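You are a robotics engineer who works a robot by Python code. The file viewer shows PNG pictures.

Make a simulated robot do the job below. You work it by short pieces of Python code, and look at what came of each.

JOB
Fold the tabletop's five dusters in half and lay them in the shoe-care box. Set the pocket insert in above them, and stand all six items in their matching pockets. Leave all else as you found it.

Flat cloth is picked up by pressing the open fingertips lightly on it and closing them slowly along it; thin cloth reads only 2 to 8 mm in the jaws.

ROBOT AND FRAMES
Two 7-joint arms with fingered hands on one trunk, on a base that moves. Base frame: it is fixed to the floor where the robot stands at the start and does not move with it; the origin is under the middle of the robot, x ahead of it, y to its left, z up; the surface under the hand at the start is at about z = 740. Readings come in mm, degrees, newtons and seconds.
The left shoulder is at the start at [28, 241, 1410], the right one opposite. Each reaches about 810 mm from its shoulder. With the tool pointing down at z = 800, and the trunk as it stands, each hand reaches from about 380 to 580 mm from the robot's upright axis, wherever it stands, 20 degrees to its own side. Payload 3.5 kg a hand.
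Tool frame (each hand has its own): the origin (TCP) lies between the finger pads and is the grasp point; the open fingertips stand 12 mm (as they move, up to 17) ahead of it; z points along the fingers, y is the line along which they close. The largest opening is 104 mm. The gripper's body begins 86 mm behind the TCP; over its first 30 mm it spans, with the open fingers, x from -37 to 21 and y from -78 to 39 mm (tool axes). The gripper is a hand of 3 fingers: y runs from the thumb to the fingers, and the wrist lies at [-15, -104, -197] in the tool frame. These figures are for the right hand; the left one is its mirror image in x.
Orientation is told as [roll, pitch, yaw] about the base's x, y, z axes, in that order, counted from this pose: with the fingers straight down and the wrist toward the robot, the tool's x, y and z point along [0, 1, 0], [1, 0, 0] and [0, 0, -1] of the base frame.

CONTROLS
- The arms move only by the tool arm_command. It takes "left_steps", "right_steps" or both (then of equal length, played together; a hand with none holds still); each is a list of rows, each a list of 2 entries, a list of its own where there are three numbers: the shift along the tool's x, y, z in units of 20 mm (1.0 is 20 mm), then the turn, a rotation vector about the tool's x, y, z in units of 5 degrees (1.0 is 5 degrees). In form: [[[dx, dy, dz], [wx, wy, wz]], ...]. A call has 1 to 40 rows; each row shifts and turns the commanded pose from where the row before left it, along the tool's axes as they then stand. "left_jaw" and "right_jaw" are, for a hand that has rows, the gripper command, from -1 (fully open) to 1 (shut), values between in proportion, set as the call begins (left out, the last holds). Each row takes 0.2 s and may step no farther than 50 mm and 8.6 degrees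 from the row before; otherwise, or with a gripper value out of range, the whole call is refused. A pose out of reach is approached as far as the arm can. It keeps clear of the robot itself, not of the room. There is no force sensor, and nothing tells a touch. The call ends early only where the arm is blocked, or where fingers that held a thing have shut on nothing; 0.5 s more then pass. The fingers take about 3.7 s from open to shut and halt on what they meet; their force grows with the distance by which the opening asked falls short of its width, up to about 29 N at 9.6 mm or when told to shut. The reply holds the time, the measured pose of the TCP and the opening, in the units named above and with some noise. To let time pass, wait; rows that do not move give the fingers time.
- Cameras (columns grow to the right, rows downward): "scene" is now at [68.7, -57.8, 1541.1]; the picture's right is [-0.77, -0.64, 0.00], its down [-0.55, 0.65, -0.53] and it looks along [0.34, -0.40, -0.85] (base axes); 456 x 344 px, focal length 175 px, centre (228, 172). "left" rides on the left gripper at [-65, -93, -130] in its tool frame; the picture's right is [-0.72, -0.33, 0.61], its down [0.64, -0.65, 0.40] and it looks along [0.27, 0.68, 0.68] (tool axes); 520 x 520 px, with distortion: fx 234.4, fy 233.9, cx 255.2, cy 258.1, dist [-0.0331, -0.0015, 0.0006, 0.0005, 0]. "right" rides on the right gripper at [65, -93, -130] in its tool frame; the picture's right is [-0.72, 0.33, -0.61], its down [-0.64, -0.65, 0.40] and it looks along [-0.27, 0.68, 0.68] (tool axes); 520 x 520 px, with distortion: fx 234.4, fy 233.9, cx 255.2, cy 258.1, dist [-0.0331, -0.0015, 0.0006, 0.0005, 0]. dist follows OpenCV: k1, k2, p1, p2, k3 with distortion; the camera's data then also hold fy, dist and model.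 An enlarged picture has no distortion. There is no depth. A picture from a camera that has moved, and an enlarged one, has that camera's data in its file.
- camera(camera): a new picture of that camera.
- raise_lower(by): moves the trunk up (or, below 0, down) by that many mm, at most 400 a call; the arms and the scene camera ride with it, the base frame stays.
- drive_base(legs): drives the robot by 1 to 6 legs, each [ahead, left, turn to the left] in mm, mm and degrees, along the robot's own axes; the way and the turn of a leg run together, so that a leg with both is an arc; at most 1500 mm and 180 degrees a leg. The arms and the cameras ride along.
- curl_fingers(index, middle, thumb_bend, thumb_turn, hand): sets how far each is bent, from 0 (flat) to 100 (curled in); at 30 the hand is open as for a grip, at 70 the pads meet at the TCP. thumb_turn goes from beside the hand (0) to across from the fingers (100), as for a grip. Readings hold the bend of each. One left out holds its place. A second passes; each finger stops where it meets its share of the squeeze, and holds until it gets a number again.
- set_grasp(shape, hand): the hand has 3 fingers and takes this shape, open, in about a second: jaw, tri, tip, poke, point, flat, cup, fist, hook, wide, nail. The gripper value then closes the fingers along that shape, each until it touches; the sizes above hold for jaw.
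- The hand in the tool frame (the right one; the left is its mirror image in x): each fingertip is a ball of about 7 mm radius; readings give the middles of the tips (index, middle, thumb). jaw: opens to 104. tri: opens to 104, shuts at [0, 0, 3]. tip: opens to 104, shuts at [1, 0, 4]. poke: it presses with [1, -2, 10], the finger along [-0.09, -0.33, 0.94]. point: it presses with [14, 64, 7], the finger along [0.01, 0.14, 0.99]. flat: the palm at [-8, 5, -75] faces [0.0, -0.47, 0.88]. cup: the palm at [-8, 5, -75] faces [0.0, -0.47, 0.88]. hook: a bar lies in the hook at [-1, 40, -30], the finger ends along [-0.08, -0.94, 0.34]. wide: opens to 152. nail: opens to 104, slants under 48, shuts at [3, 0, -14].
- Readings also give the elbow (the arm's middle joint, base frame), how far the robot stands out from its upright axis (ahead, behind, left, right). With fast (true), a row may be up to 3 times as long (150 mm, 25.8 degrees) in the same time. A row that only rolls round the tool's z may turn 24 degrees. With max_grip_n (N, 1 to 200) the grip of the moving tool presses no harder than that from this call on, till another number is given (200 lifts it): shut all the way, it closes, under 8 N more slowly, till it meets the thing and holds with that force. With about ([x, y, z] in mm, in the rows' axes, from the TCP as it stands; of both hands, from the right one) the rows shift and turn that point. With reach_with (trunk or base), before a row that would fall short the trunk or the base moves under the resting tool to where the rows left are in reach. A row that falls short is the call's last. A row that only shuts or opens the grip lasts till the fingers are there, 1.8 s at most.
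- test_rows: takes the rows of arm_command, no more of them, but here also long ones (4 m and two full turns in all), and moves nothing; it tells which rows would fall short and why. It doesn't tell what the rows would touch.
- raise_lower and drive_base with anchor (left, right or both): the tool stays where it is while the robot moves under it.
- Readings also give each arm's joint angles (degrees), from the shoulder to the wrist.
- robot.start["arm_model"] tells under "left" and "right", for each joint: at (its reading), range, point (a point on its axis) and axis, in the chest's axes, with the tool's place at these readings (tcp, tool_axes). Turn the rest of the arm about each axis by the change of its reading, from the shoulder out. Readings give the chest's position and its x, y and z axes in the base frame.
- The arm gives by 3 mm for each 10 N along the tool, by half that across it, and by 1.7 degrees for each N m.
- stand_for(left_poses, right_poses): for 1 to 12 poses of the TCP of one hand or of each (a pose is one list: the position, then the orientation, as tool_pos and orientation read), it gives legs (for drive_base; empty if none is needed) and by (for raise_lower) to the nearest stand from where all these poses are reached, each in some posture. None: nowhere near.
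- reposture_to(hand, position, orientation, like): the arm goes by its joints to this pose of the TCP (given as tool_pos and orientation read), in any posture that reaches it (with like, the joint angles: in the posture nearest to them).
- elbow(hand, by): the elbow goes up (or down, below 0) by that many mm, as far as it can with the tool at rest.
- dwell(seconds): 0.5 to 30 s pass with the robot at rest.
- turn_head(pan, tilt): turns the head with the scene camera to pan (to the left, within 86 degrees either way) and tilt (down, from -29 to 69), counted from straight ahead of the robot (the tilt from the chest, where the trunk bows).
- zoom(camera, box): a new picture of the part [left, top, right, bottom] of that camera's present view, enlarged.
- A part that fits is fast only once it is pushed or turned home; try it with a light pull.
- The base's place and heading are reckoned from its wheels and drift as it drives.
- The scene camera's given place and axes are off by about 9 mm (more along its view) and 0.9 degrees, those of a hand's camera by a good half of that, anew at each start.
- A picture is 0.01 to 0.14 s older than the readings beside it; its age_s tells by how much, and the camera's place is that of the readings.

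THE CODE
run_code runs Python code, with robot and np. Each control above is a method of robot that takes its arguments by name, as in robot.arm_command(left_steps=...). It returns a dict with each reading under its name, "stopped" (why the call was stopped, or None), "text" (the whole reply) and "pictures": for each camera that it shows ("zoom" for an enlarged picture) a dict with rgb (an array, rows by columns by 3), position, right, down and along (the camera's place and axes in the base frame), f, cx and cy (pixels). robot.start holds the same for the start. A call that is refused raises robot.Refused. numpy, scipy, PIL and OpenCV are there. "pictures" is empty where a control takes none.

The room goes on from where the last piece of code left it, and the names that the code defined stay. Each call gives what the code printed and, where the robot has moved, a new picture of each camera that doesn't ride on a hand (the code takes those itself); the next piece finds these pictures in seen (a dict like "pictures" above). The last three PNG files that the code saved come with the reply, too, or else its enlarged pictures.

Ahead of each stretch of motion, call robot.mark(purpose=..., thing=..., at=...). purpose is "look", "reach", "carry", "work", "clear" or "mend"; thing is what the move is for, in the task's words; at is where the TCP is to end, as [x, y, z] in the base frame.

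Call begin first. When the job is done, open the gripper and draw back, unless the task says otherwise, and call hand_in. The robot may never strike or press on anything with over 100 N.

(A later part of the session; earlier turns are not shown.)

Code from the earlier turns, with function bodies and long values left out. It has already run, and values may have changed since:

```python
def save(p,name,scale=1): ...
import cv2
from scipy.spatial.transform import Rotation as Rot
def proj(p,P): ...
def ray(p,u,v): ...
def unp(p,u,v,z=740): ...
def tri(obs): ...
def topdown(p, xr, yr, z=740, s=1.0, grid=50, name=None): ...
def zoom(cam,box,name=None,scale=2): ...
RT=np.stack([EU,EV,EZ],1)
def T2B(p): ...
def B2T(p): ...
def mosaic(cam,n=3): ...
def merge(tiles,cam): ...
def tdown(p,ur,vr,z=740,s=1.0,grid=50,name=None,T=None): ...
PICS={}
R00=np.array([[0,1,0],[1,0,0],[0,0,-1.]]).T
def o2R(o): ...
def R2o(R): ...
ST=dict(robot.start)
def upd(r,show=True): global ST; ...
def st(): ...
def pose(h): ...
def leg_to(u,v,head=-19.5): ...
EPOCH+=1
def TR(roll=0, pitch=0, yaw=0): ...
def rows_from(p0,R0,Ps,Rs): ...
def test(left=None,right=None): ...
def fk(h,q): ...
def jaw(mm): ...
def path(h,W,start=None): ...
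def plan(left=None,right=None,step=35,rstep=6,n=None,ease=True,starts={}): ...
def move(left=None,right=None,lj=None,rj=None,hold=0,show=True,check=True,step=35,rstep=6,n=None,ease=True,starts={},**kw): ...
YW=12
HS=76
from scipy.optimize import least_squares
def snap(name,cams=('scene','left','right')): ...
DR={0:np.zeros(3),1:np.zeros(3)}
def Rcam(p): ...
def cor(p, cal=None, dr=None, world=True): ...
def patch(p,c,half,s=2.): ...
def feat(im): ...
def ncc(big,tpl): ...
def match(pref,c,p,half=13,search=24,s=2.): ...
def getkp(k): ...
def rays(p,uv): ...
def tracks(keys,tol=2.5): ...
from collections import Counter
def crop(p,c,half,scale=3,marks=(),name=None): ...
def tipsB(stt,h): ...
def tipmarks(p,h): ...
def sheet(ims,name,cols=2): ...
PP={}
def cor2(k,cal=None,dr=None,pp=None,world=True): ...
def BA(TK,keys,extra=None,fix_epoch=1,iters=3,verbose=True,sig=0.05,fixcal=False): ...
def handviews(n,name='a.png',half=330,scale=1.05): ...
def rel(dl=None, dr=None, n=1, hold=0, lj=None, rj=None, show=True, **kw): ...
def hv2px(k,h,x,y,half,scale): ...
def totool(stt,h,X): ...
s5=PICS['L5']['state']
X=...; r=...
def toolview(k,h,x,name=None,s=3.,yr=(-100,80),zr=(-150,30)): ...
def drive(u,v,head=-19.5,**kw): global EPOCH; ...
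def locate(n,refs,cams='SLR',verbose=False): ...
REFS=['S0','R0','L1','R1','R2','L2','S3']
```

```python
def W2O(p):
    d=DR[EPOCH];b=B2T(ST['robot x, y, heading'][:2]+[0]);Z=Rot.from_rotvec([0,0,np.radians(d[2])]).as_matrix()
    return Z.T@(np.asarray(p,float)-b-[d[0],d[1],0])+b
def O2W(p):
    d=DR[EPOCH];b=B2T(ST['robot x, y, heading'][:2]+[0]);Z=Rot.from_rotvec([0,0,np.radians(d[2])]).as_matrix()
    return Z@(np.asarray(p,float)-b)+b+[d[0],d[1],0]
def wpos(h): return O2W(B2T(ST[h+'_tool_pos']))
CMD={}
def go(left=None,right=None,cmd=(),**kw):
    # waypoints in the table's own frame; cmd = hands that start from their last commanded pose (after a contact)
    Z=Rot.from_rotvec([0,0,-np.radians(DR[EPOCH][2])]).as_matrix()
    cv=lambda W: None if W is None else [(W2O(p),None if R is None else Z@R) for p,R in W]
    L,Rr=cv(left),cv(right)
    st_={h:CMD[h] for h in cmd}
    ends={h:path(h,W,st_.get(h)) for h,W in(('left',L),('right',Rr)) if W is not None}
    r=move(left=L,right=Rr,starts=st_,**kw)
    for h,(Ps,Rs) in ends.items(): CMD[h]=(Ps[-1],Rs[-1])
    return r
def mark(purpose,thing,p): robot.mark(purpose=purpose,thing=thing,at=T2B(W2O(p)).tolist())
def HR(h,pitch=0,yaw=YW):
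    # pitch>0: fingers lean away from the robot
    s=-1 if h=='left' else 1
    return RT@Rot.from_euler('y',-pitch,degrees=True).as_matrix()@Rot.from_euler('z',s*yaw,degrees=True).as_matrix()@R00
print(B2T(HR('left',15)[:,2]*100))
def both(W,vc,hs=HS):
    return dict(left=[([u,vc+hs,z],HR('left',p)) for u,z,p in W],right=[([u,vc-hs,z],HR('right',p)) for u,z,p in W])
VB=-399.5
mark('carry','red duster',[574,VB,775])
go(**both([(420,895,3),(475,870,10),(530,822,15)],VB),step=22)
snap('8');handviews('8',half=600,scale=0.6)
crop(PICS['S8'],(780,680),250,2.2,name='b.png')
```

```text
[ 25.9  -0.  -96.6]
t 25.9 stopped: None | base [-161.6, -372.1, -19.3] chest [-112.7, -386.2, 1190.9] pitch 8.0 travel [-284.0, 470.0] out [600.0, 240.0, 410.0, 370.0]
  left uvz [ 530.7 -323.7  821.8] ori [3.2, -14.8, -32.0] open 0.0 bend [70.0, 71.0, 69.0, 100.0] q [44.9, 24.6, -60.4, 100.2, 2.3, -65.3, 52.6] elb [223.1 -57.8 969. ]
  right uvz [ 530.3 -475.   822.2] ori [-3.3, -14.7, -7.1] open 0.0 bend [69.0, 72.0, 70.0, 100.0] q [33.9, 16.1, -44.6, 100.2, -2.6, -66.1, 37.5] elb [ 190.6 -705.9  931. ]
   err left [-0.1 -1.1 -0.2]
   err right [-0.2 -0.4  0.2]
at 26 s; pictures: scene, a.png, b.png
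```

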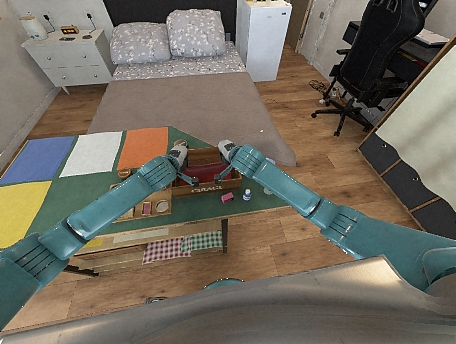

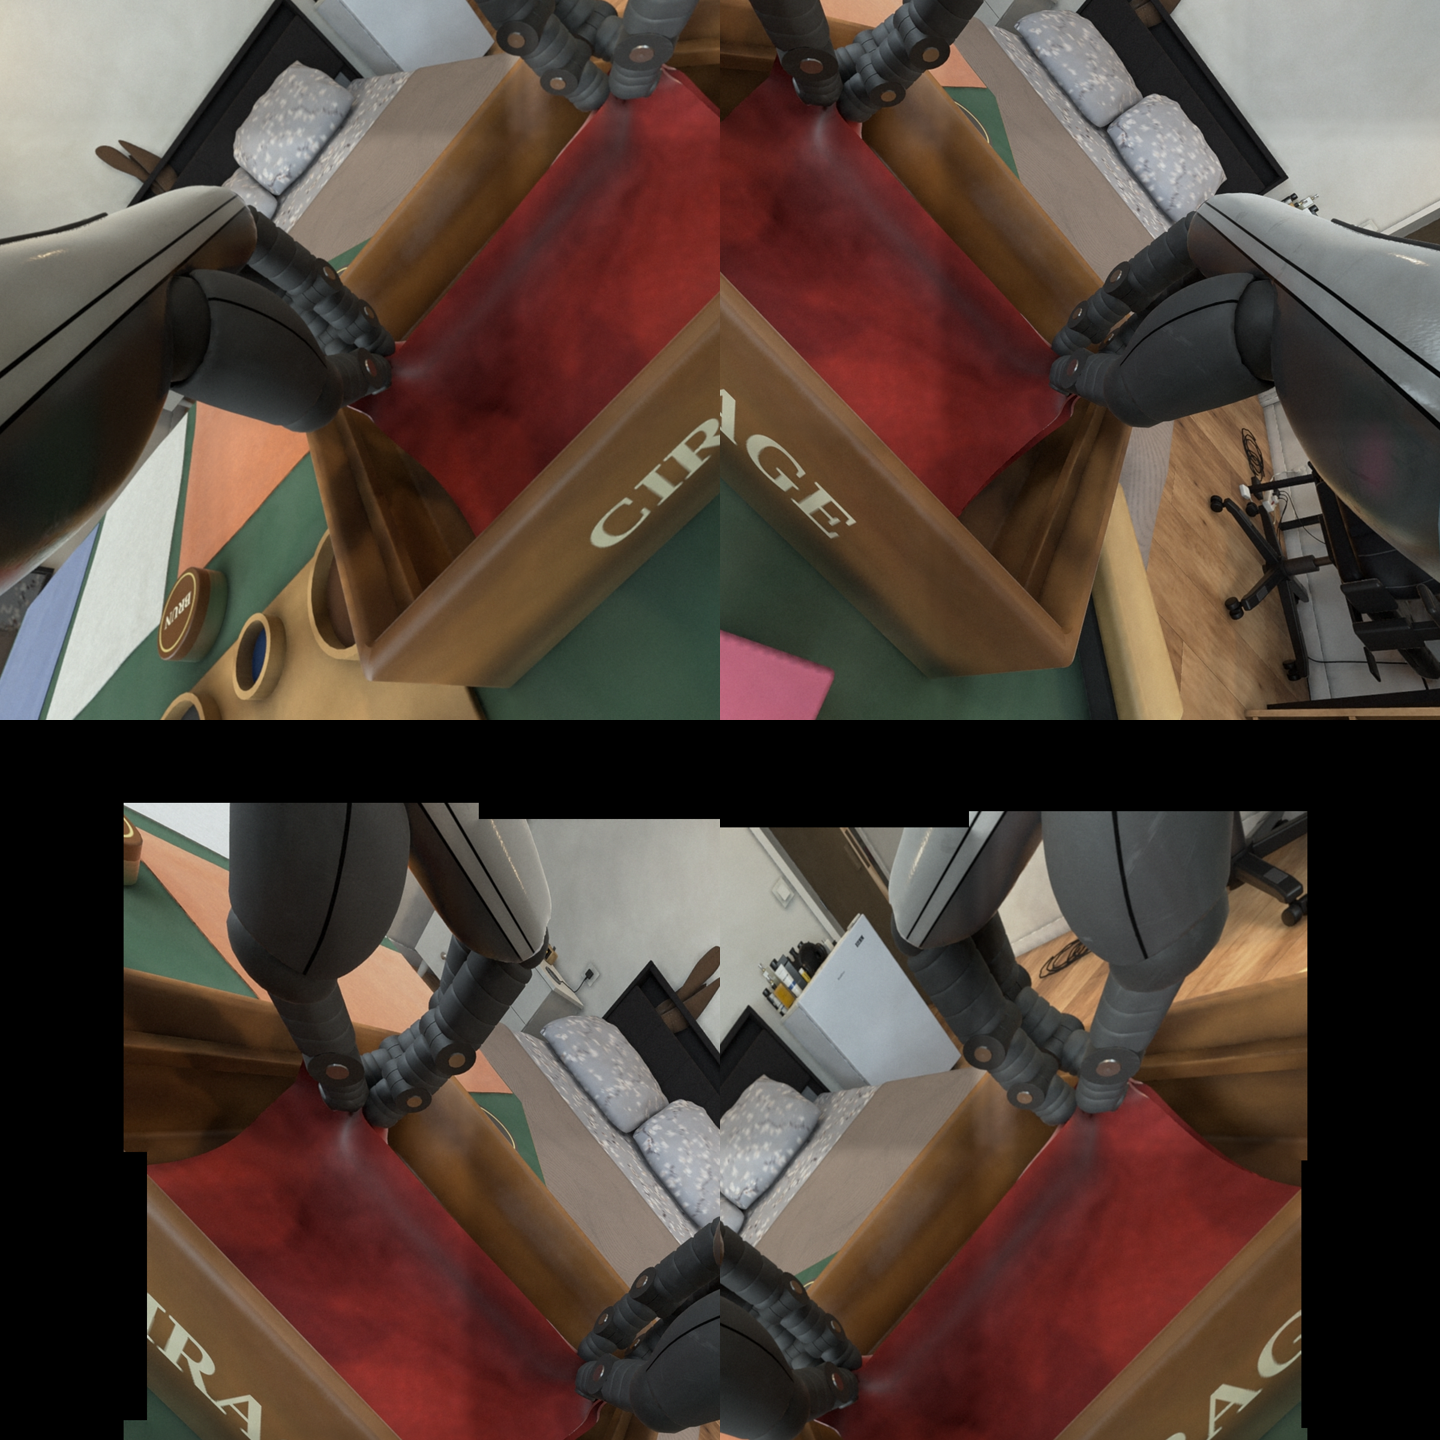

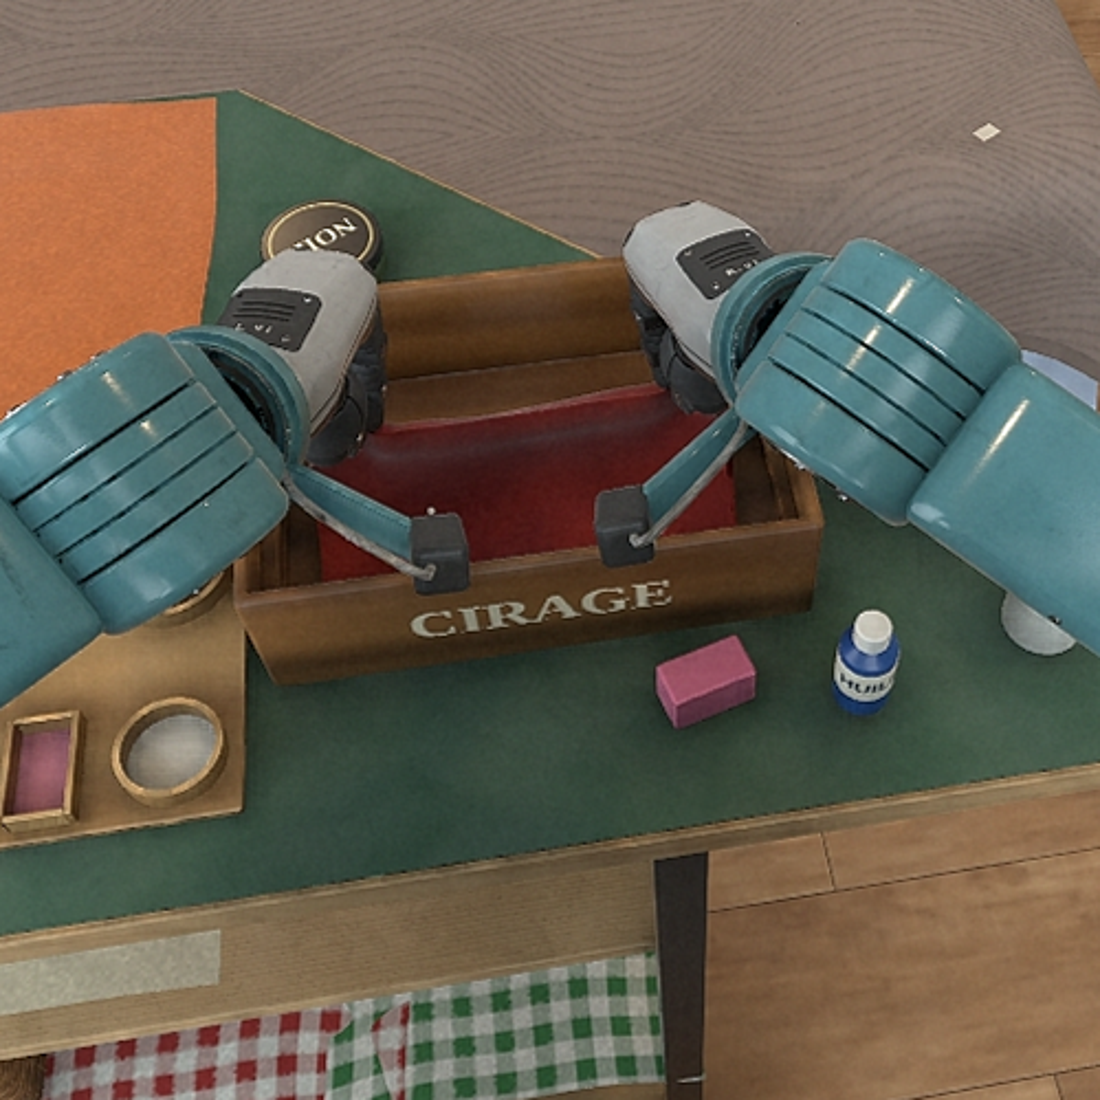

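```python
go(**both([(557,794,15),(571,773,15)],VB),step=18)
snap('9a',('left','right'))
mark('clear','red duster',[520,VB,870])
r=rel([0,0,0],[0,0,0],hold=1,lj=jaw(28),rj=jaw(28))
snap('9');handviews('9a',half=600,scale=0.6);handviews('9',half=600,scale=0.6,name='b.png')
crop(PICS['S9'],(780,680),250,2.2,name='c.png')
```

```text
t 27.7 stopped: None | base [-161.6, -372.1, -19.3] chest [-112.5, -386.3, 1190.1] pitch 8.1 travel [-284.0, 470.0] out [640.0, 240.0, 390.0, 360.0]
  left uvz [ 571.6 -322.9  773.2] ori [3.2, -14.8, -32.0] open 0.0 bend [70.0, 71.0, 69.0, 100.0] q [46.0, 19.4, -60.6, 82.7, 1.0, -52.7, 51.8] elb [233.4 -83.9 965. ]
  right uvz [ 571.9 -474.9  773. ] ori [-3.3, -14.7, -7.1] open 0.0 bend [69.0, 72.0, 70.0, 100.0] q [37.5, 12.6, -45.6, 82.4, -3.1, -53.2, 38.4] elb [ 207.3 -687.2  937. ]
   err left [-0.2 -0.2  0.2]
   err right [ 0.5 -0.2  0. ]
t 29.2 stopped: None | base [-161.6, -372.1, -19.3] chest [-112.7, -386.2, 1190.1] pitch 8.1 travel [-284.0, 470.0] out [650.0, 240.0, 390.0, 360.0]
  left uvz [ 571.3 -322.7  773.3] ori [3.2, -14.9, -32.0] open 29.6 bend [59.0, 59.0, 59.0, 100.0] q [45.9, 19.4, -60.6, 82.8, 0.8, -52.7, 51.9] elb [232.5 -84.2 965. ]
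  right uvz [ 571.4 -475.   773.3] ori [-3.3, -14.9, -7.1] open 29.2 bend [59.0, 58.0, 59.0, 100.0] q [37.3, 12.7, -45.6, 82.6, -3.3, -53.1, 38.5] elb [ 207.3 -687.2  936. ]
  tips [[-5.1, 21.6, 3.7], [11.2, 22.1, 4.6], [0.0, -21.9, 3.5]] [[6.4, 21.3, 4.1], [-10.5, 23.3, 4.2], [0.3, -22.8, 3.3]]
at 29 s; pictures: scene, a.png, b.png, c.png
```

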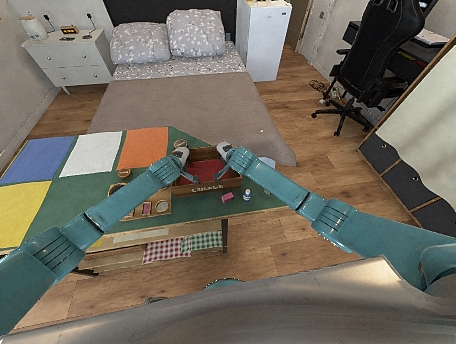

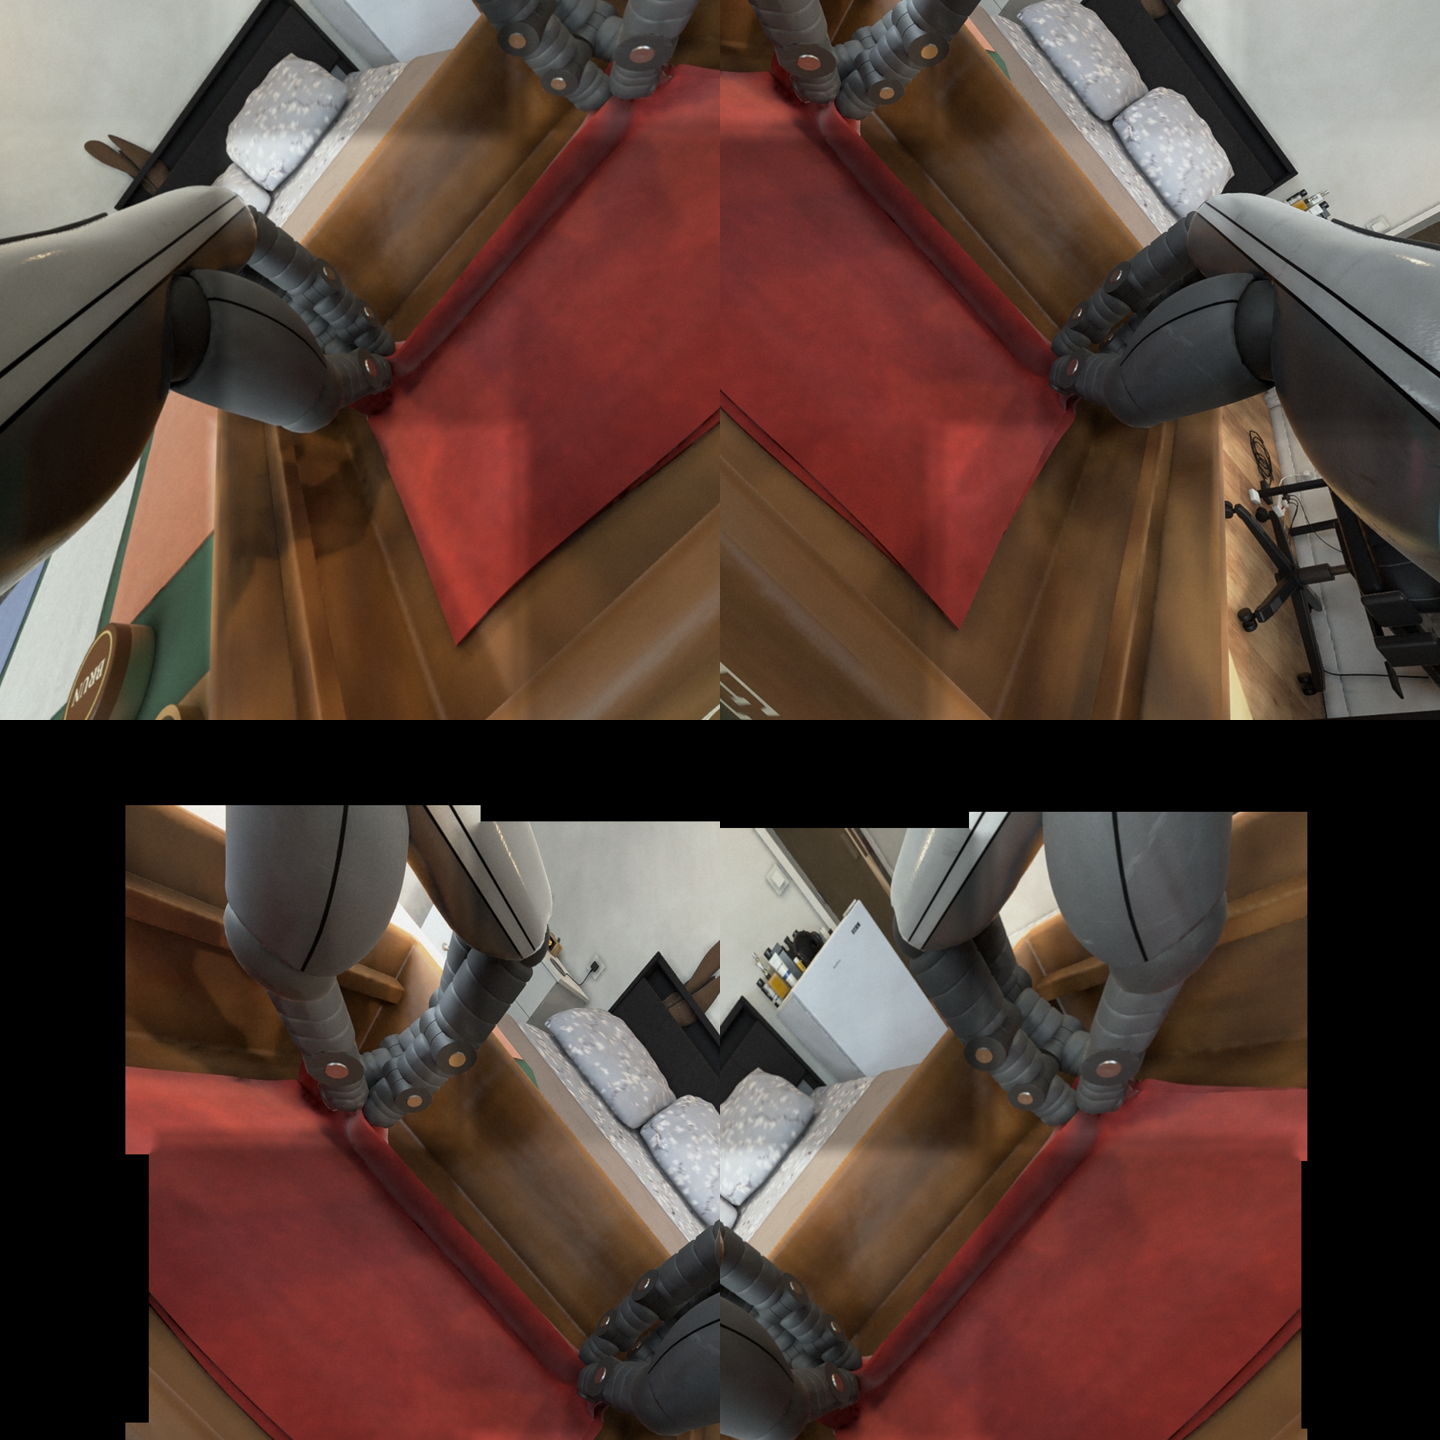

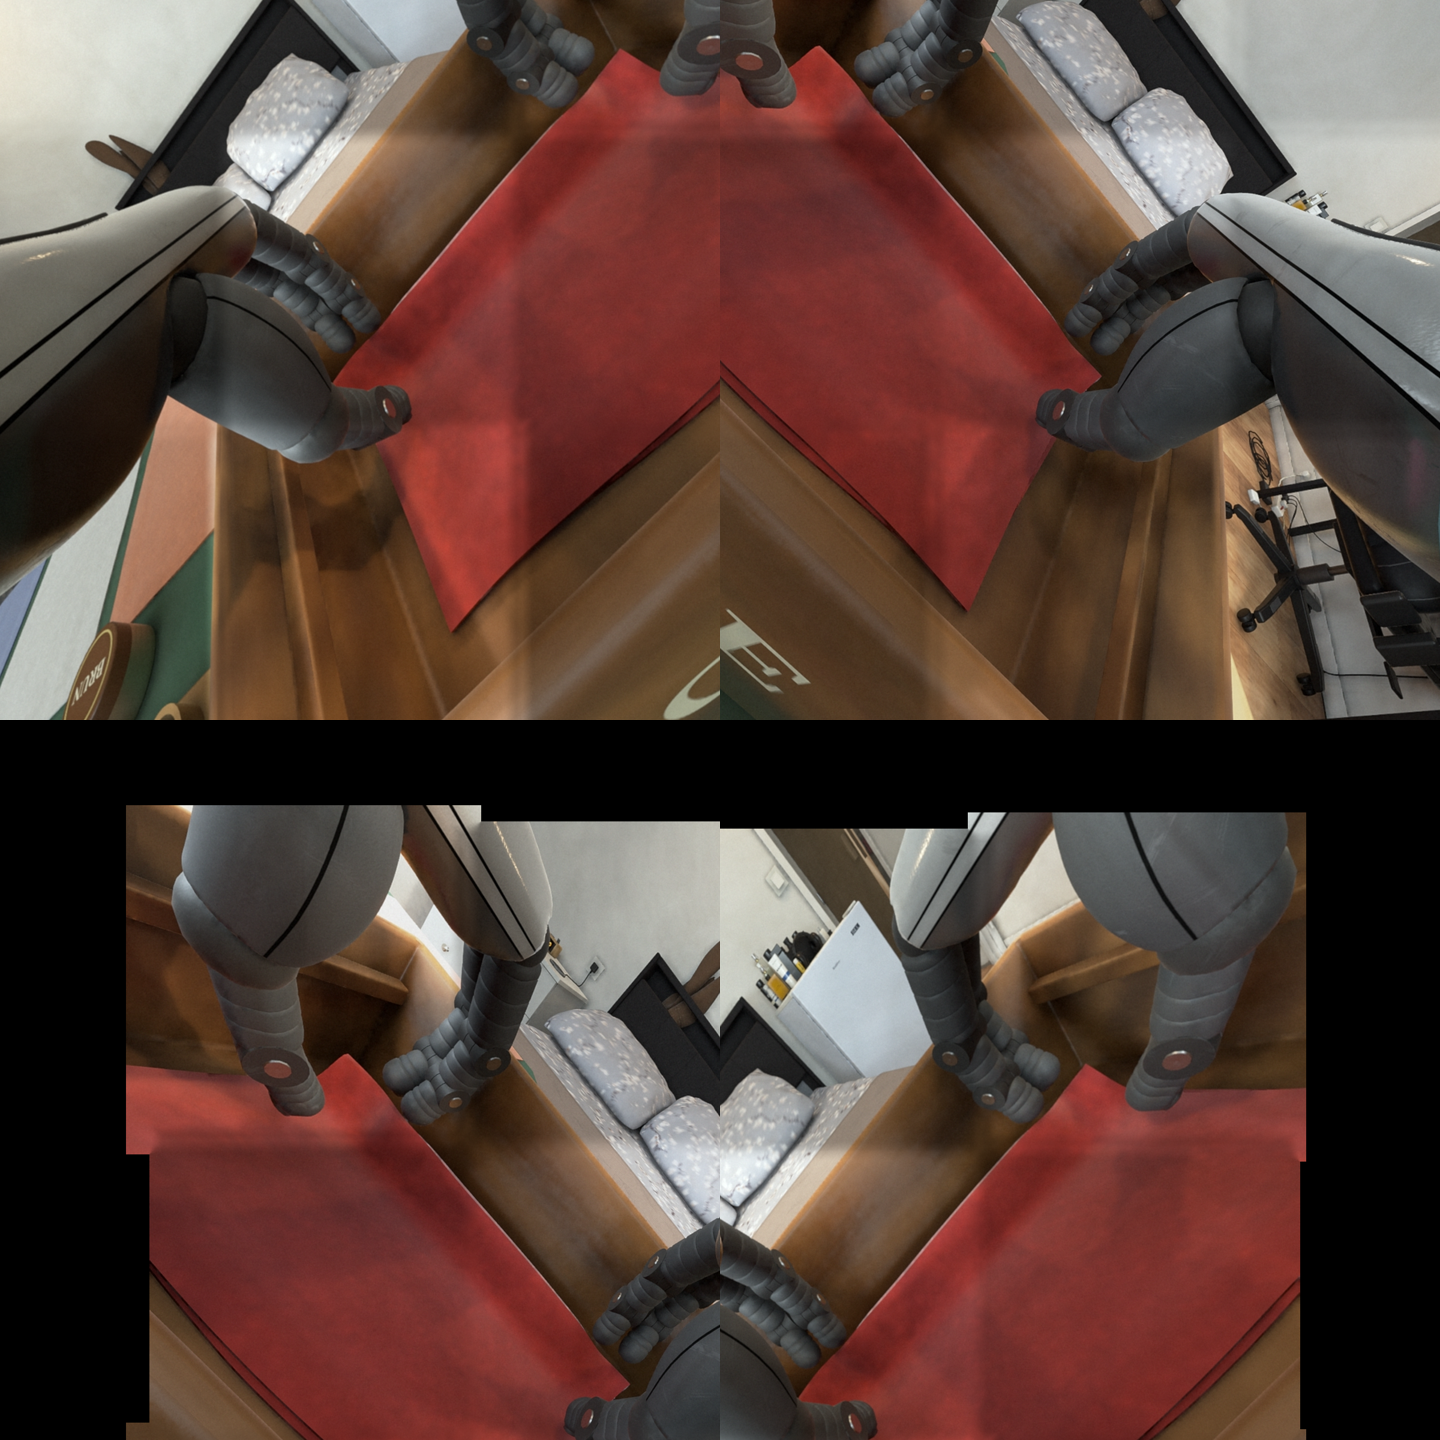

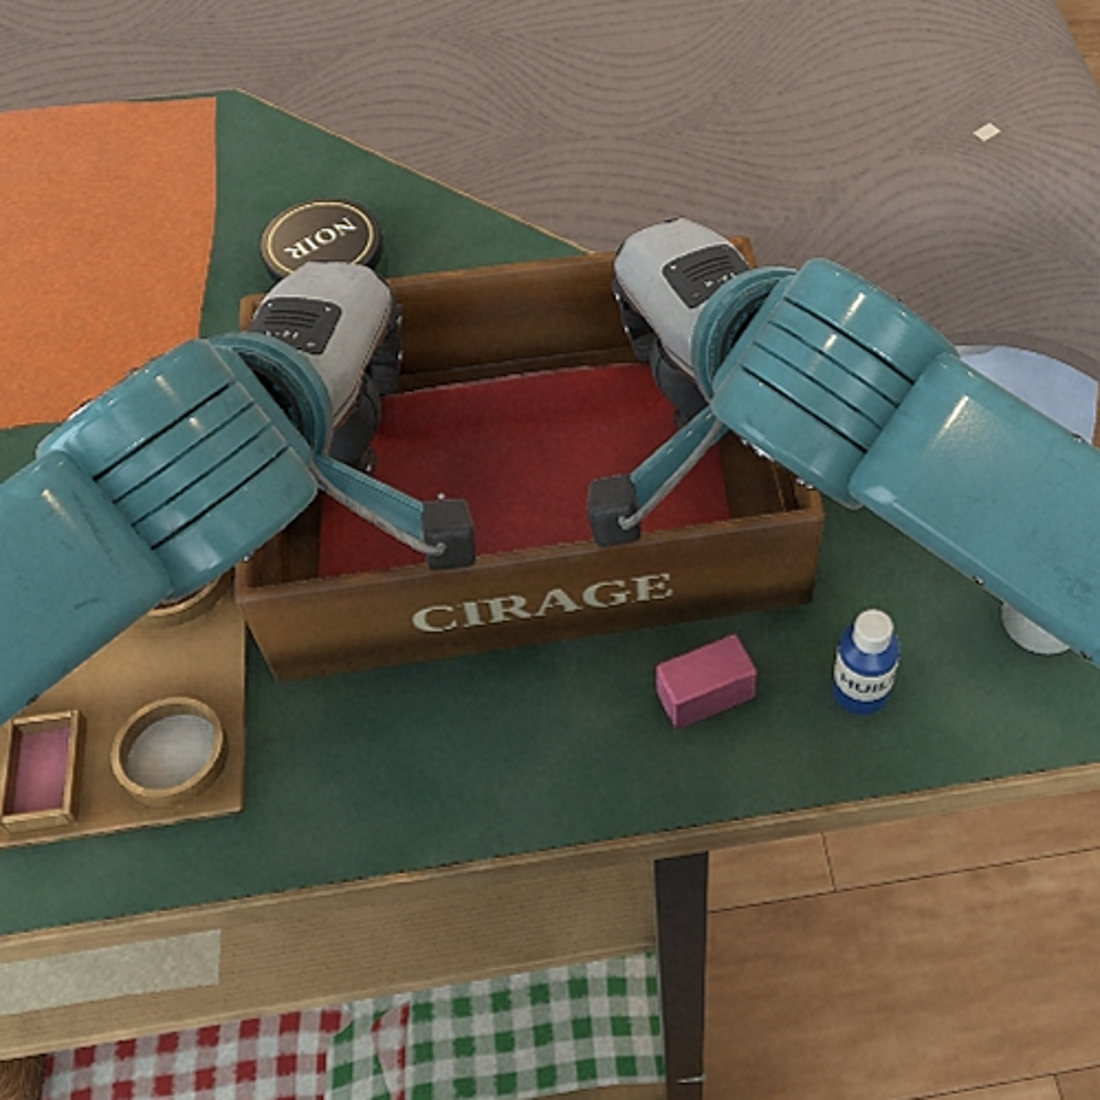

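```python
mark('clear','red duster',[470,VB,880])
go(**both([(560,790,15),(540,845,10),(470,885,0)],VB),step=30)
snap('10')
for k in('S10','L10','R10'): PP[k]=np.zeros(6)
locate('10',REFS,verbose=True)
sheet([tdown(cor2(k),(420,660),(-550,-250),z=z,s=2.2,grid=20) for k,z in(('L10',747),('R10',747),('L10',810),('R10',810))],'a.png',2)
```

```text
t 32.0 stopped: None | base [-161.6, -372.1, -19.3] chest [-112.5, -386.2, 1190.1] pitch 8.1 travel [-284.0, 470.0] out [560.0, 240.0, 420.0, 370.0]
  left uvz [ 472.1 -322.   885.5] ori [0.1, 0.3, -31.8] open 29.2 bend [59.0, 60.0, 59.0, 100.0] q [51.8, 25.6, -55.6, 112.7, 24.5, -88.8, 49.0] elb [248.6 -52.  995. ]
  right uvz [ 471.1 -473.4  885.3] ori [0.0, 0.2, -7.8] open 28.0 bend [59.0, 59.0, 59.0, 100.0] q [40.5, 15.3, -41.6, 112.7, 13.8, -94.6, 35.9] elb [ 220.2 -702.8  949. ]
   err left [1.2 0.5 0.5]
   err right [0.7 1.1 0.3]
drift [-0.76, -2.53, 0.11] Counter({'R10': 567, 'S10': 507, 'L10': 397}) med deg 0.008 [[-0.05, 0.2, -0.1, -0.01, -0.03, -0.0], [0.11, -0.66, 0.35, 0.03, 0.0, 0.03], [-0.06, 0.46, 0.53, 0.03, -0.0, -0.01]]
at 32 s; pictures: scene, a.png
```

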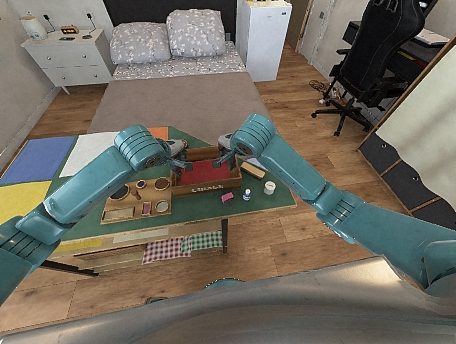

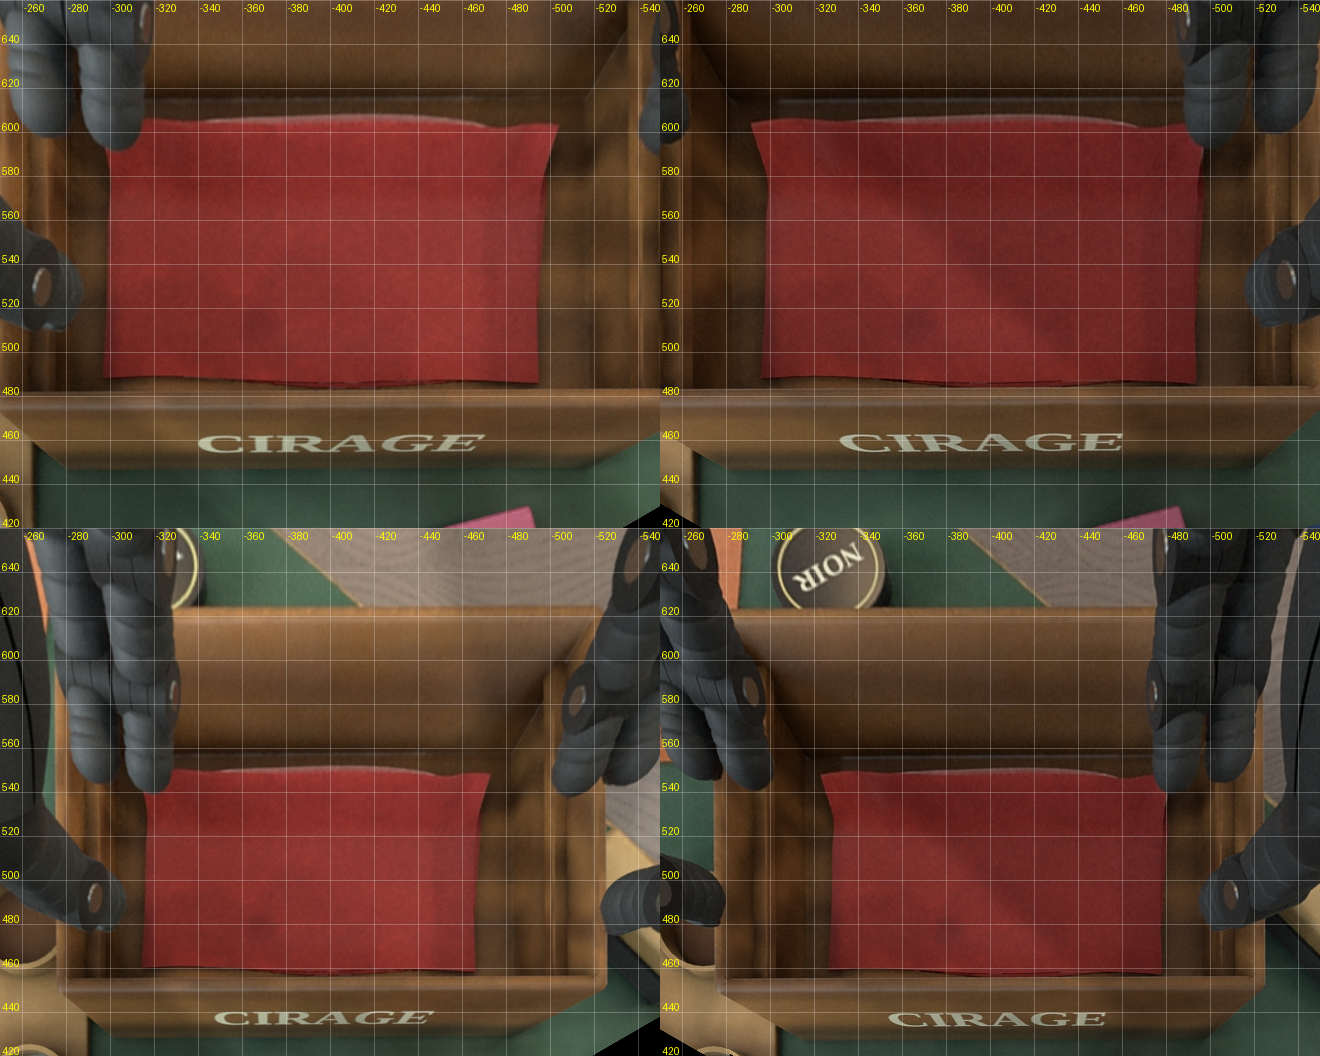

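```python
X,r=tri([hv2px('L9','left',334,382,600,.6),hv2px('R9','left',346,334,600,.6)]);print('fold left',B2T(X),r)
X,r=tri([hv2px('R9','right',380,374,600,.6),hv2px('L9','right',365,344,600,.6)]);print('fold right',B2T(X),r)
def td_tri(obs):
    o=[]
    for k,u,v,z in obs:
        q=cor2(k);o.append((q,*proj(q,T2B([u,v,z]))[0]))
    X,r=tri(o);return B2T(X),r
print(td_tri([('L10',488.5,-297.5,747),('R10',488.5,-296,747)]))
print(td_tri([('L10',486,-494.5,747),('R10',486,-493.5,747)]))
def hmap(ka,kb,ur,vr,zs,s=1.5,win=9):
    best=None
    C=[]
    for z in zs:
        a,b=[cv2.cvtColor(np.asarray(tdown(cor2(k),ur,vr,z=z,s=s,grid=0)),cv2.COLOR_RGB2GRAY).astype(np.float32) for k in(ka,kb)]
        a,b=[cv2.GaussianBlur(x,(0,0),1.0)-cv2.GaussianBlur(x,(0,0),4) for x in(a,b)]
        a,b=np.clip(a,-2,2),np.clip(b,-2,2)
        g=lambda x:cv2.GaussianBlur(x,(0,0),(win*2),sigmaY=win*0.6)
        C.append(g(a*b)/np.sqrt(g(a*a)*g(b*b)+1e-6))
    C=np.array(C);return np.array(zs)[C.argmax(0)],C.max(0)
Hm,Cm=hmap('L10','R10',(470,620),(-500,-300),np.arange(738,790,1.))
for i in range(0,Hm.shape[0],9): print(int(620-i/1.5),Hm[i,45:-30:40],np.round(Cm[i,45:-30:40],1))
handviews('9',half=220,scale=1.6)
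```

```text
fold left [ 583.6 -303.8  767.1] [0.2 0.2]
fold right [ 584.5 -491.8  766.9] [0.1 0.1]
(array([ 485.2, -299.5,  754.2]), array([0.1, 0.1]))
(array([ 483.9, -492.3,  751.7]), array([0., 0.]))
620 [746. 746. 746. 739. 739. 745.] [0.8 1.  1.  1.  0.9 0.9]
614 [750. 746. 746. 746. 752. 752.] [0.7 0.9 1.  1.  0.9 0.8]
608 [747. 751. 751. 754. 752. 758.] [0.7 0.9 1.  1.  0.9 0.8]
602 [753. 755. 755. 757. 757. 766.] [0.7 1.  1.  1.  0.9 0.8]
596 [759. 761. 761. 760. 765. 756.] [0.7 0.9 0.9 0.9 0.9 0.8]
590 [775. 766. 766. 765. 765. 762.] [0.7 0.9 0.9 0.9 0.9 0.8]
584 [780. 772. 770. 771. 771. 766.] [0.6 0.9 0.8 0.9 0.9 0.8]
578 [785. 778. 778. 777. 779. 773.] [0.6 0.8 0.8 0.8 0.8 0.7]
572 [752. 788. 783. 783. 785. 782.] [0.6 0.7 0.7 0.8 0.8 0.6]
566 [753. 789. 789. 789. 789. 752.] [0.6 0.6 0.7 0.7 0.8 0.6]
560 [752. 749. 789. 751. 751. 751.] [0.6 0.6 0.5 0.4 0.5 0.6]
554 [752. 752. 752. 753. 752. 751.] [0.6 0.6 0.5 0.6 0.5 0.6]
548 [754. 754. 751. 752. 752. 749.] [0.5 0.4 0.5 0.6 0.6 0.6]
542 [748. 750. 751. 752. 752. 748.] [0.4 0.4 0.5 0.5 0.6 0.6]
536 [749. 750. 752. 751. 749. 749.] [0.6 0.5 0.5 0.5 0.6 0.6]
530 [749. 750. 752. 750. 749. 751.] [0.6 0.6 0.5 0.5 0.6 0.6]
524 [751. 752. 751. 750. 749. 751.] [0.6 0.6 0.5 0.5 0.5 0.6]
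518 [750. 749. 749. 750. 750. 751.] [0.5 0.6 0.6 0.6 0.5 0.7]
512 [750. 750. 750. 750. 752. 751.] [0.6 0.7 0.7 0.6 0.6 0.7]
506 [750. 750. 750. 753. 751. 751.] [0.6 0.6 0.7 0.6 0.6 0.6]
500 [738. 751. 751. 749. 751. 750.] [0.7 0.6 0.6 0.5 0.6 0.6]
494 [742. 738. 751. 751. 738. 738.] [0.9 0.9 0.8 0.7 0.6 0.8]
488 [751. 753. 752. 752. 751. 754.] [0.9 0.9 0.8 0.7 0.7 0.8]
482 [764. 762. 758. 758. 757. 760.] [0.9 0.9 0.8 0.7 0.8 0.8]
476 [768. 771. 773. 757. 757. 758.] [0.8 0.9 0.8 0.8 0.9 0.9]
at 32 s; pictures: a.png
```

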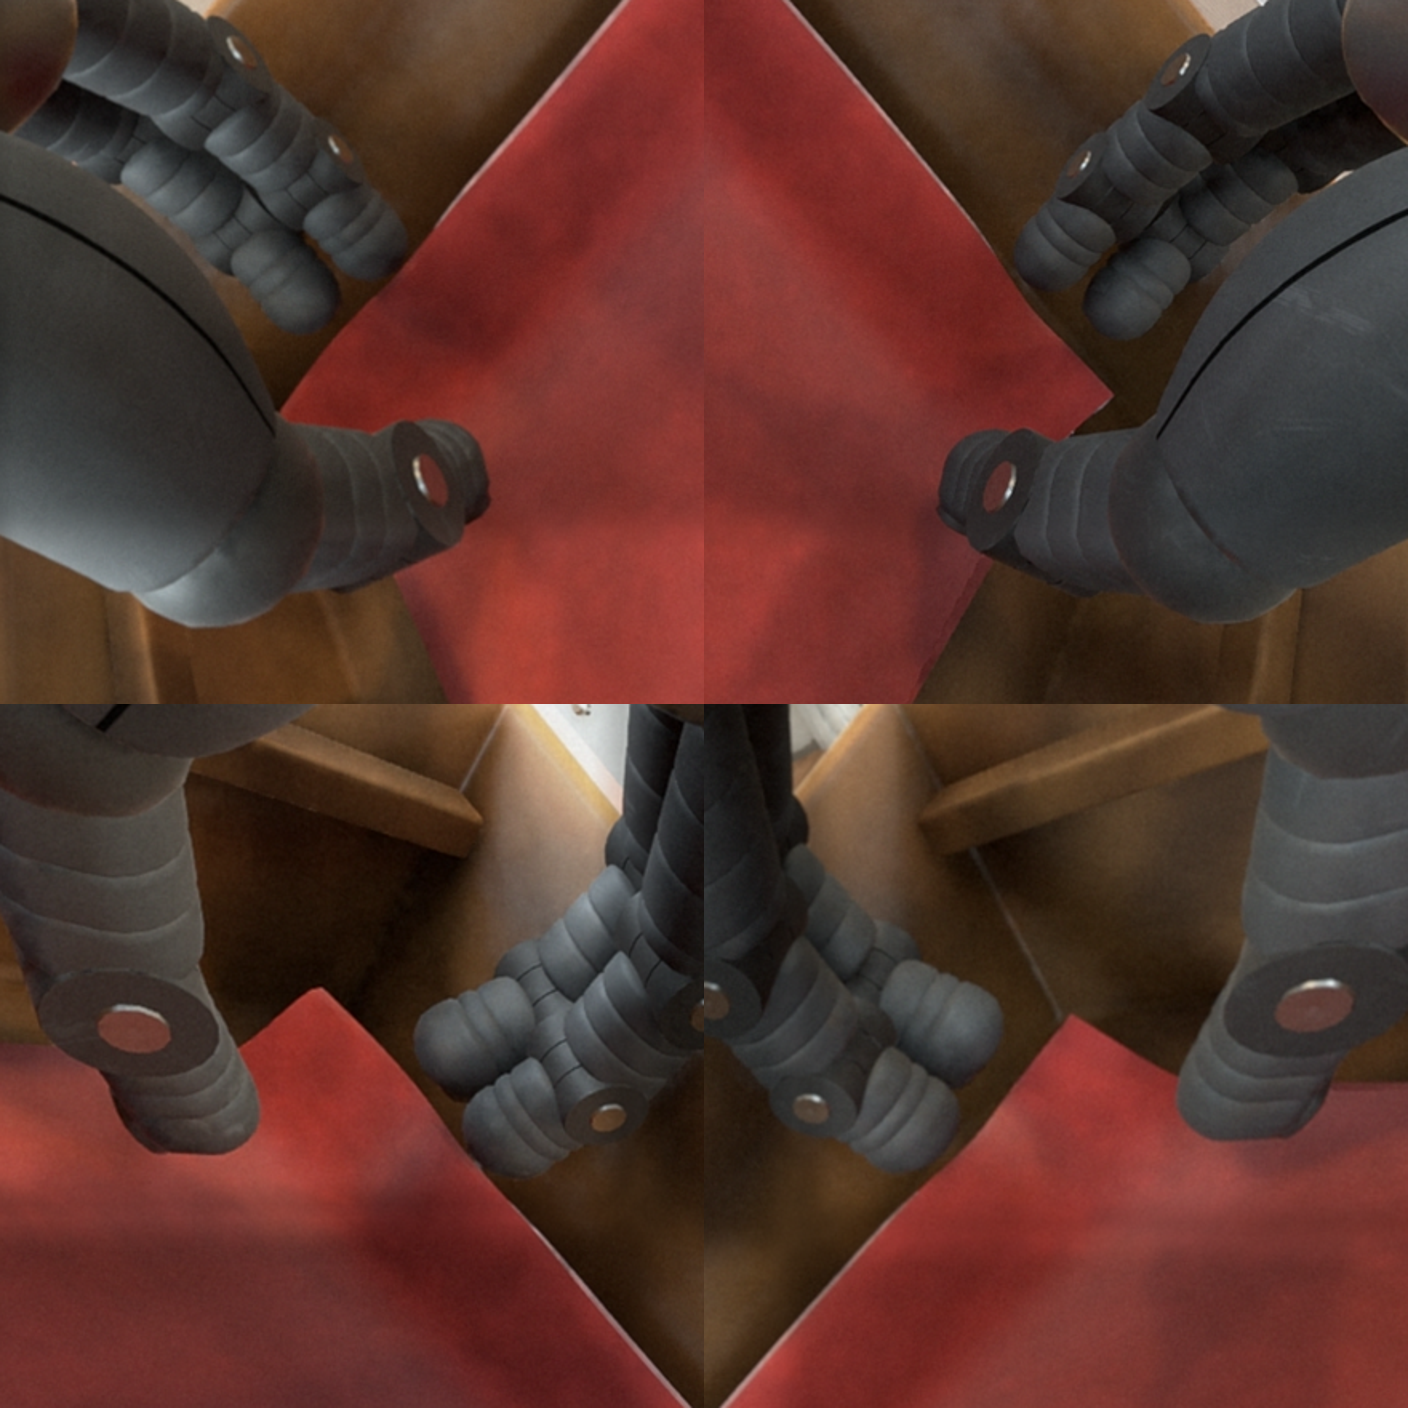

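```python
def duster(k,c,z=738.5,s=2.):
    ur=(c[0]-140,c[0]+140);vr=(c[1]-115,c[1]+115)
    im=np.asarray(tdown(cor2(k),ur,vr,z=z,s=s,grid=0)).astype(np.float32);im=cv2.GaussianBlur(im,(0,0),1.2)
    H,W=im.shape[:2];col=np.median(im[H//2-100:H//2+100,W//2-80:W//2+80].reshape(-1,3),0);g=np.array([62,88,68.])
    t=((im-g)@(col-g))/((col-g)@(col-g));dist=np.linalg.norm(im-g-t[...,None]*(col-g),axis=2)
    m=((t>0.5)&(dist<38)).astype(np.uint8);m=cv2.morphologyEx(m,cv2.MORPH_OPEN,np.ones((5,5)))
    n,lab=cv2.connectedComponents(m);ids,cnt=np.unique(lab[H//2-100:H//2+100,W//2-80:W//2+80],return_counts=True);m=lab==ids[ids>0][cnt[ids>0].argmax()]
    I,J=np.nonzero(m);U=ur[1]-(I+.5)/s;V=vr[1]-(J+.5)/s
    P=np.c_[U,V];cs=[P[np.argmax(P@d)] for d in([-1,1],[-1,-1],[1,1],[1,-1])]
    return np.array(cs),P
DU={}
for n,c in dict(yellow=(484,308),white=(745,88),blue=(748,305),orange=(742,-128)).items():
    for k in('S1','S0'):
        cs,P=duster(k,c);cu=cs[:,0].mean();mid=P[np.abs(P[:,0]-cu)<10]
        print(n,k,cs.tolist(),'mid v',mid[:,1].max(),mid[:,1].min())
tdown(cor2('S1'),(340,900),(-280,440),z=738.5,s=2,grid=20,name='a.png')
mark('reach','yellow duster',[484,308,752])
drive(20,312)
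snap('11');locate('11',REFS,verbose=True)
sheet([tdown(cor2(k),(340,640),(190,430),z=738.5,s=2,grid=20) for k in('S11','L11','R11')],'b.png',3)
```

```text
yellow S1 [[361.25, 405.75], [360.25, 206.75], [607.75, 402.75], [607.75, 208.75]] mid v 404.75 202.25
yellow S0 [[360.75, 405.75], [359.25, 206.75], [607.75, 403.75], [607.75, 208.25]] mid v 404.75 202.75
white S1 [[620.75, 186.75], [619.75, -12.75], [869.25, 183.75], [868.25, -14.25]] mid v 184.25 -17.75
white S0 [[620.75, 186.25], [619.75, -12.75], [869.25, 184.25], [867.75, -14.75]] mid v 184.25 -18.25
blue S1 [[623.25, 408.75], [620.25, 211.25], [872.25, 400.75], [866.25, 203.25]] mid v 404.75 200.75
blue S0 [[623.25, 408.75], [617.25, 211.75], [872.75, 400.25], [866.25, 202.75]] mid v 404.75 201.25
orange S1 [[621.75, -31.75], [617.75, -230.75], [870.25, -37.75], [866.75, -233.25]] mid v -34.75 -237.75
orange S0 [[621.75, -32.25], [619.75, -231.25], [870.25, -37.25], [867.25, -234.75]] mid v -34.75 -237.75
t 36.0 stopped: None | base [125.6, 292.4, -19.4] chest [171.8, 274.0, 1190.2] pitch 8.1 travel [-284.0, 470.0] out [560.0, 240.0, 420.0, 370.0]
  left uvz [519.5 396.4 885.6] ori [0.1, 0.3, -31.7] open 29.2 bend [59.0, 60.0, 59.0, 100.0] q [51.8, 25.6, -55.6, 112.7, 24.5, -88.8, 49.0] elb [295.3 666.8 995. ]
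  right uvz [519.4 244.5 885.2] ori [0.0, 0.1, -7.7] open 28.0 bend [59.0, 59.0, 59.0, 100.0] q [40.5, 15.3, -41.6, 112.6, 13.8, -94.5, 35.9] elb [269.2  15.8 949. ]
base uv [ 20.8 317.6   0. ]
drift [-2.77, 4.81, 0.13] Counter({'S11': 500, 'L11': 488, 'R11': 400}) med deg 0.008 [[-0.48, -0.26, -0.49, -0.01, -0.01, -0.0], [0.43, 0.01, -0.01, 0.0, 0.04, -0.0], [0.05, 0.25, -0.27, 0.02, 0.0, -0.03]]
at 36 s; pictures: scene, a.png, b.png
```

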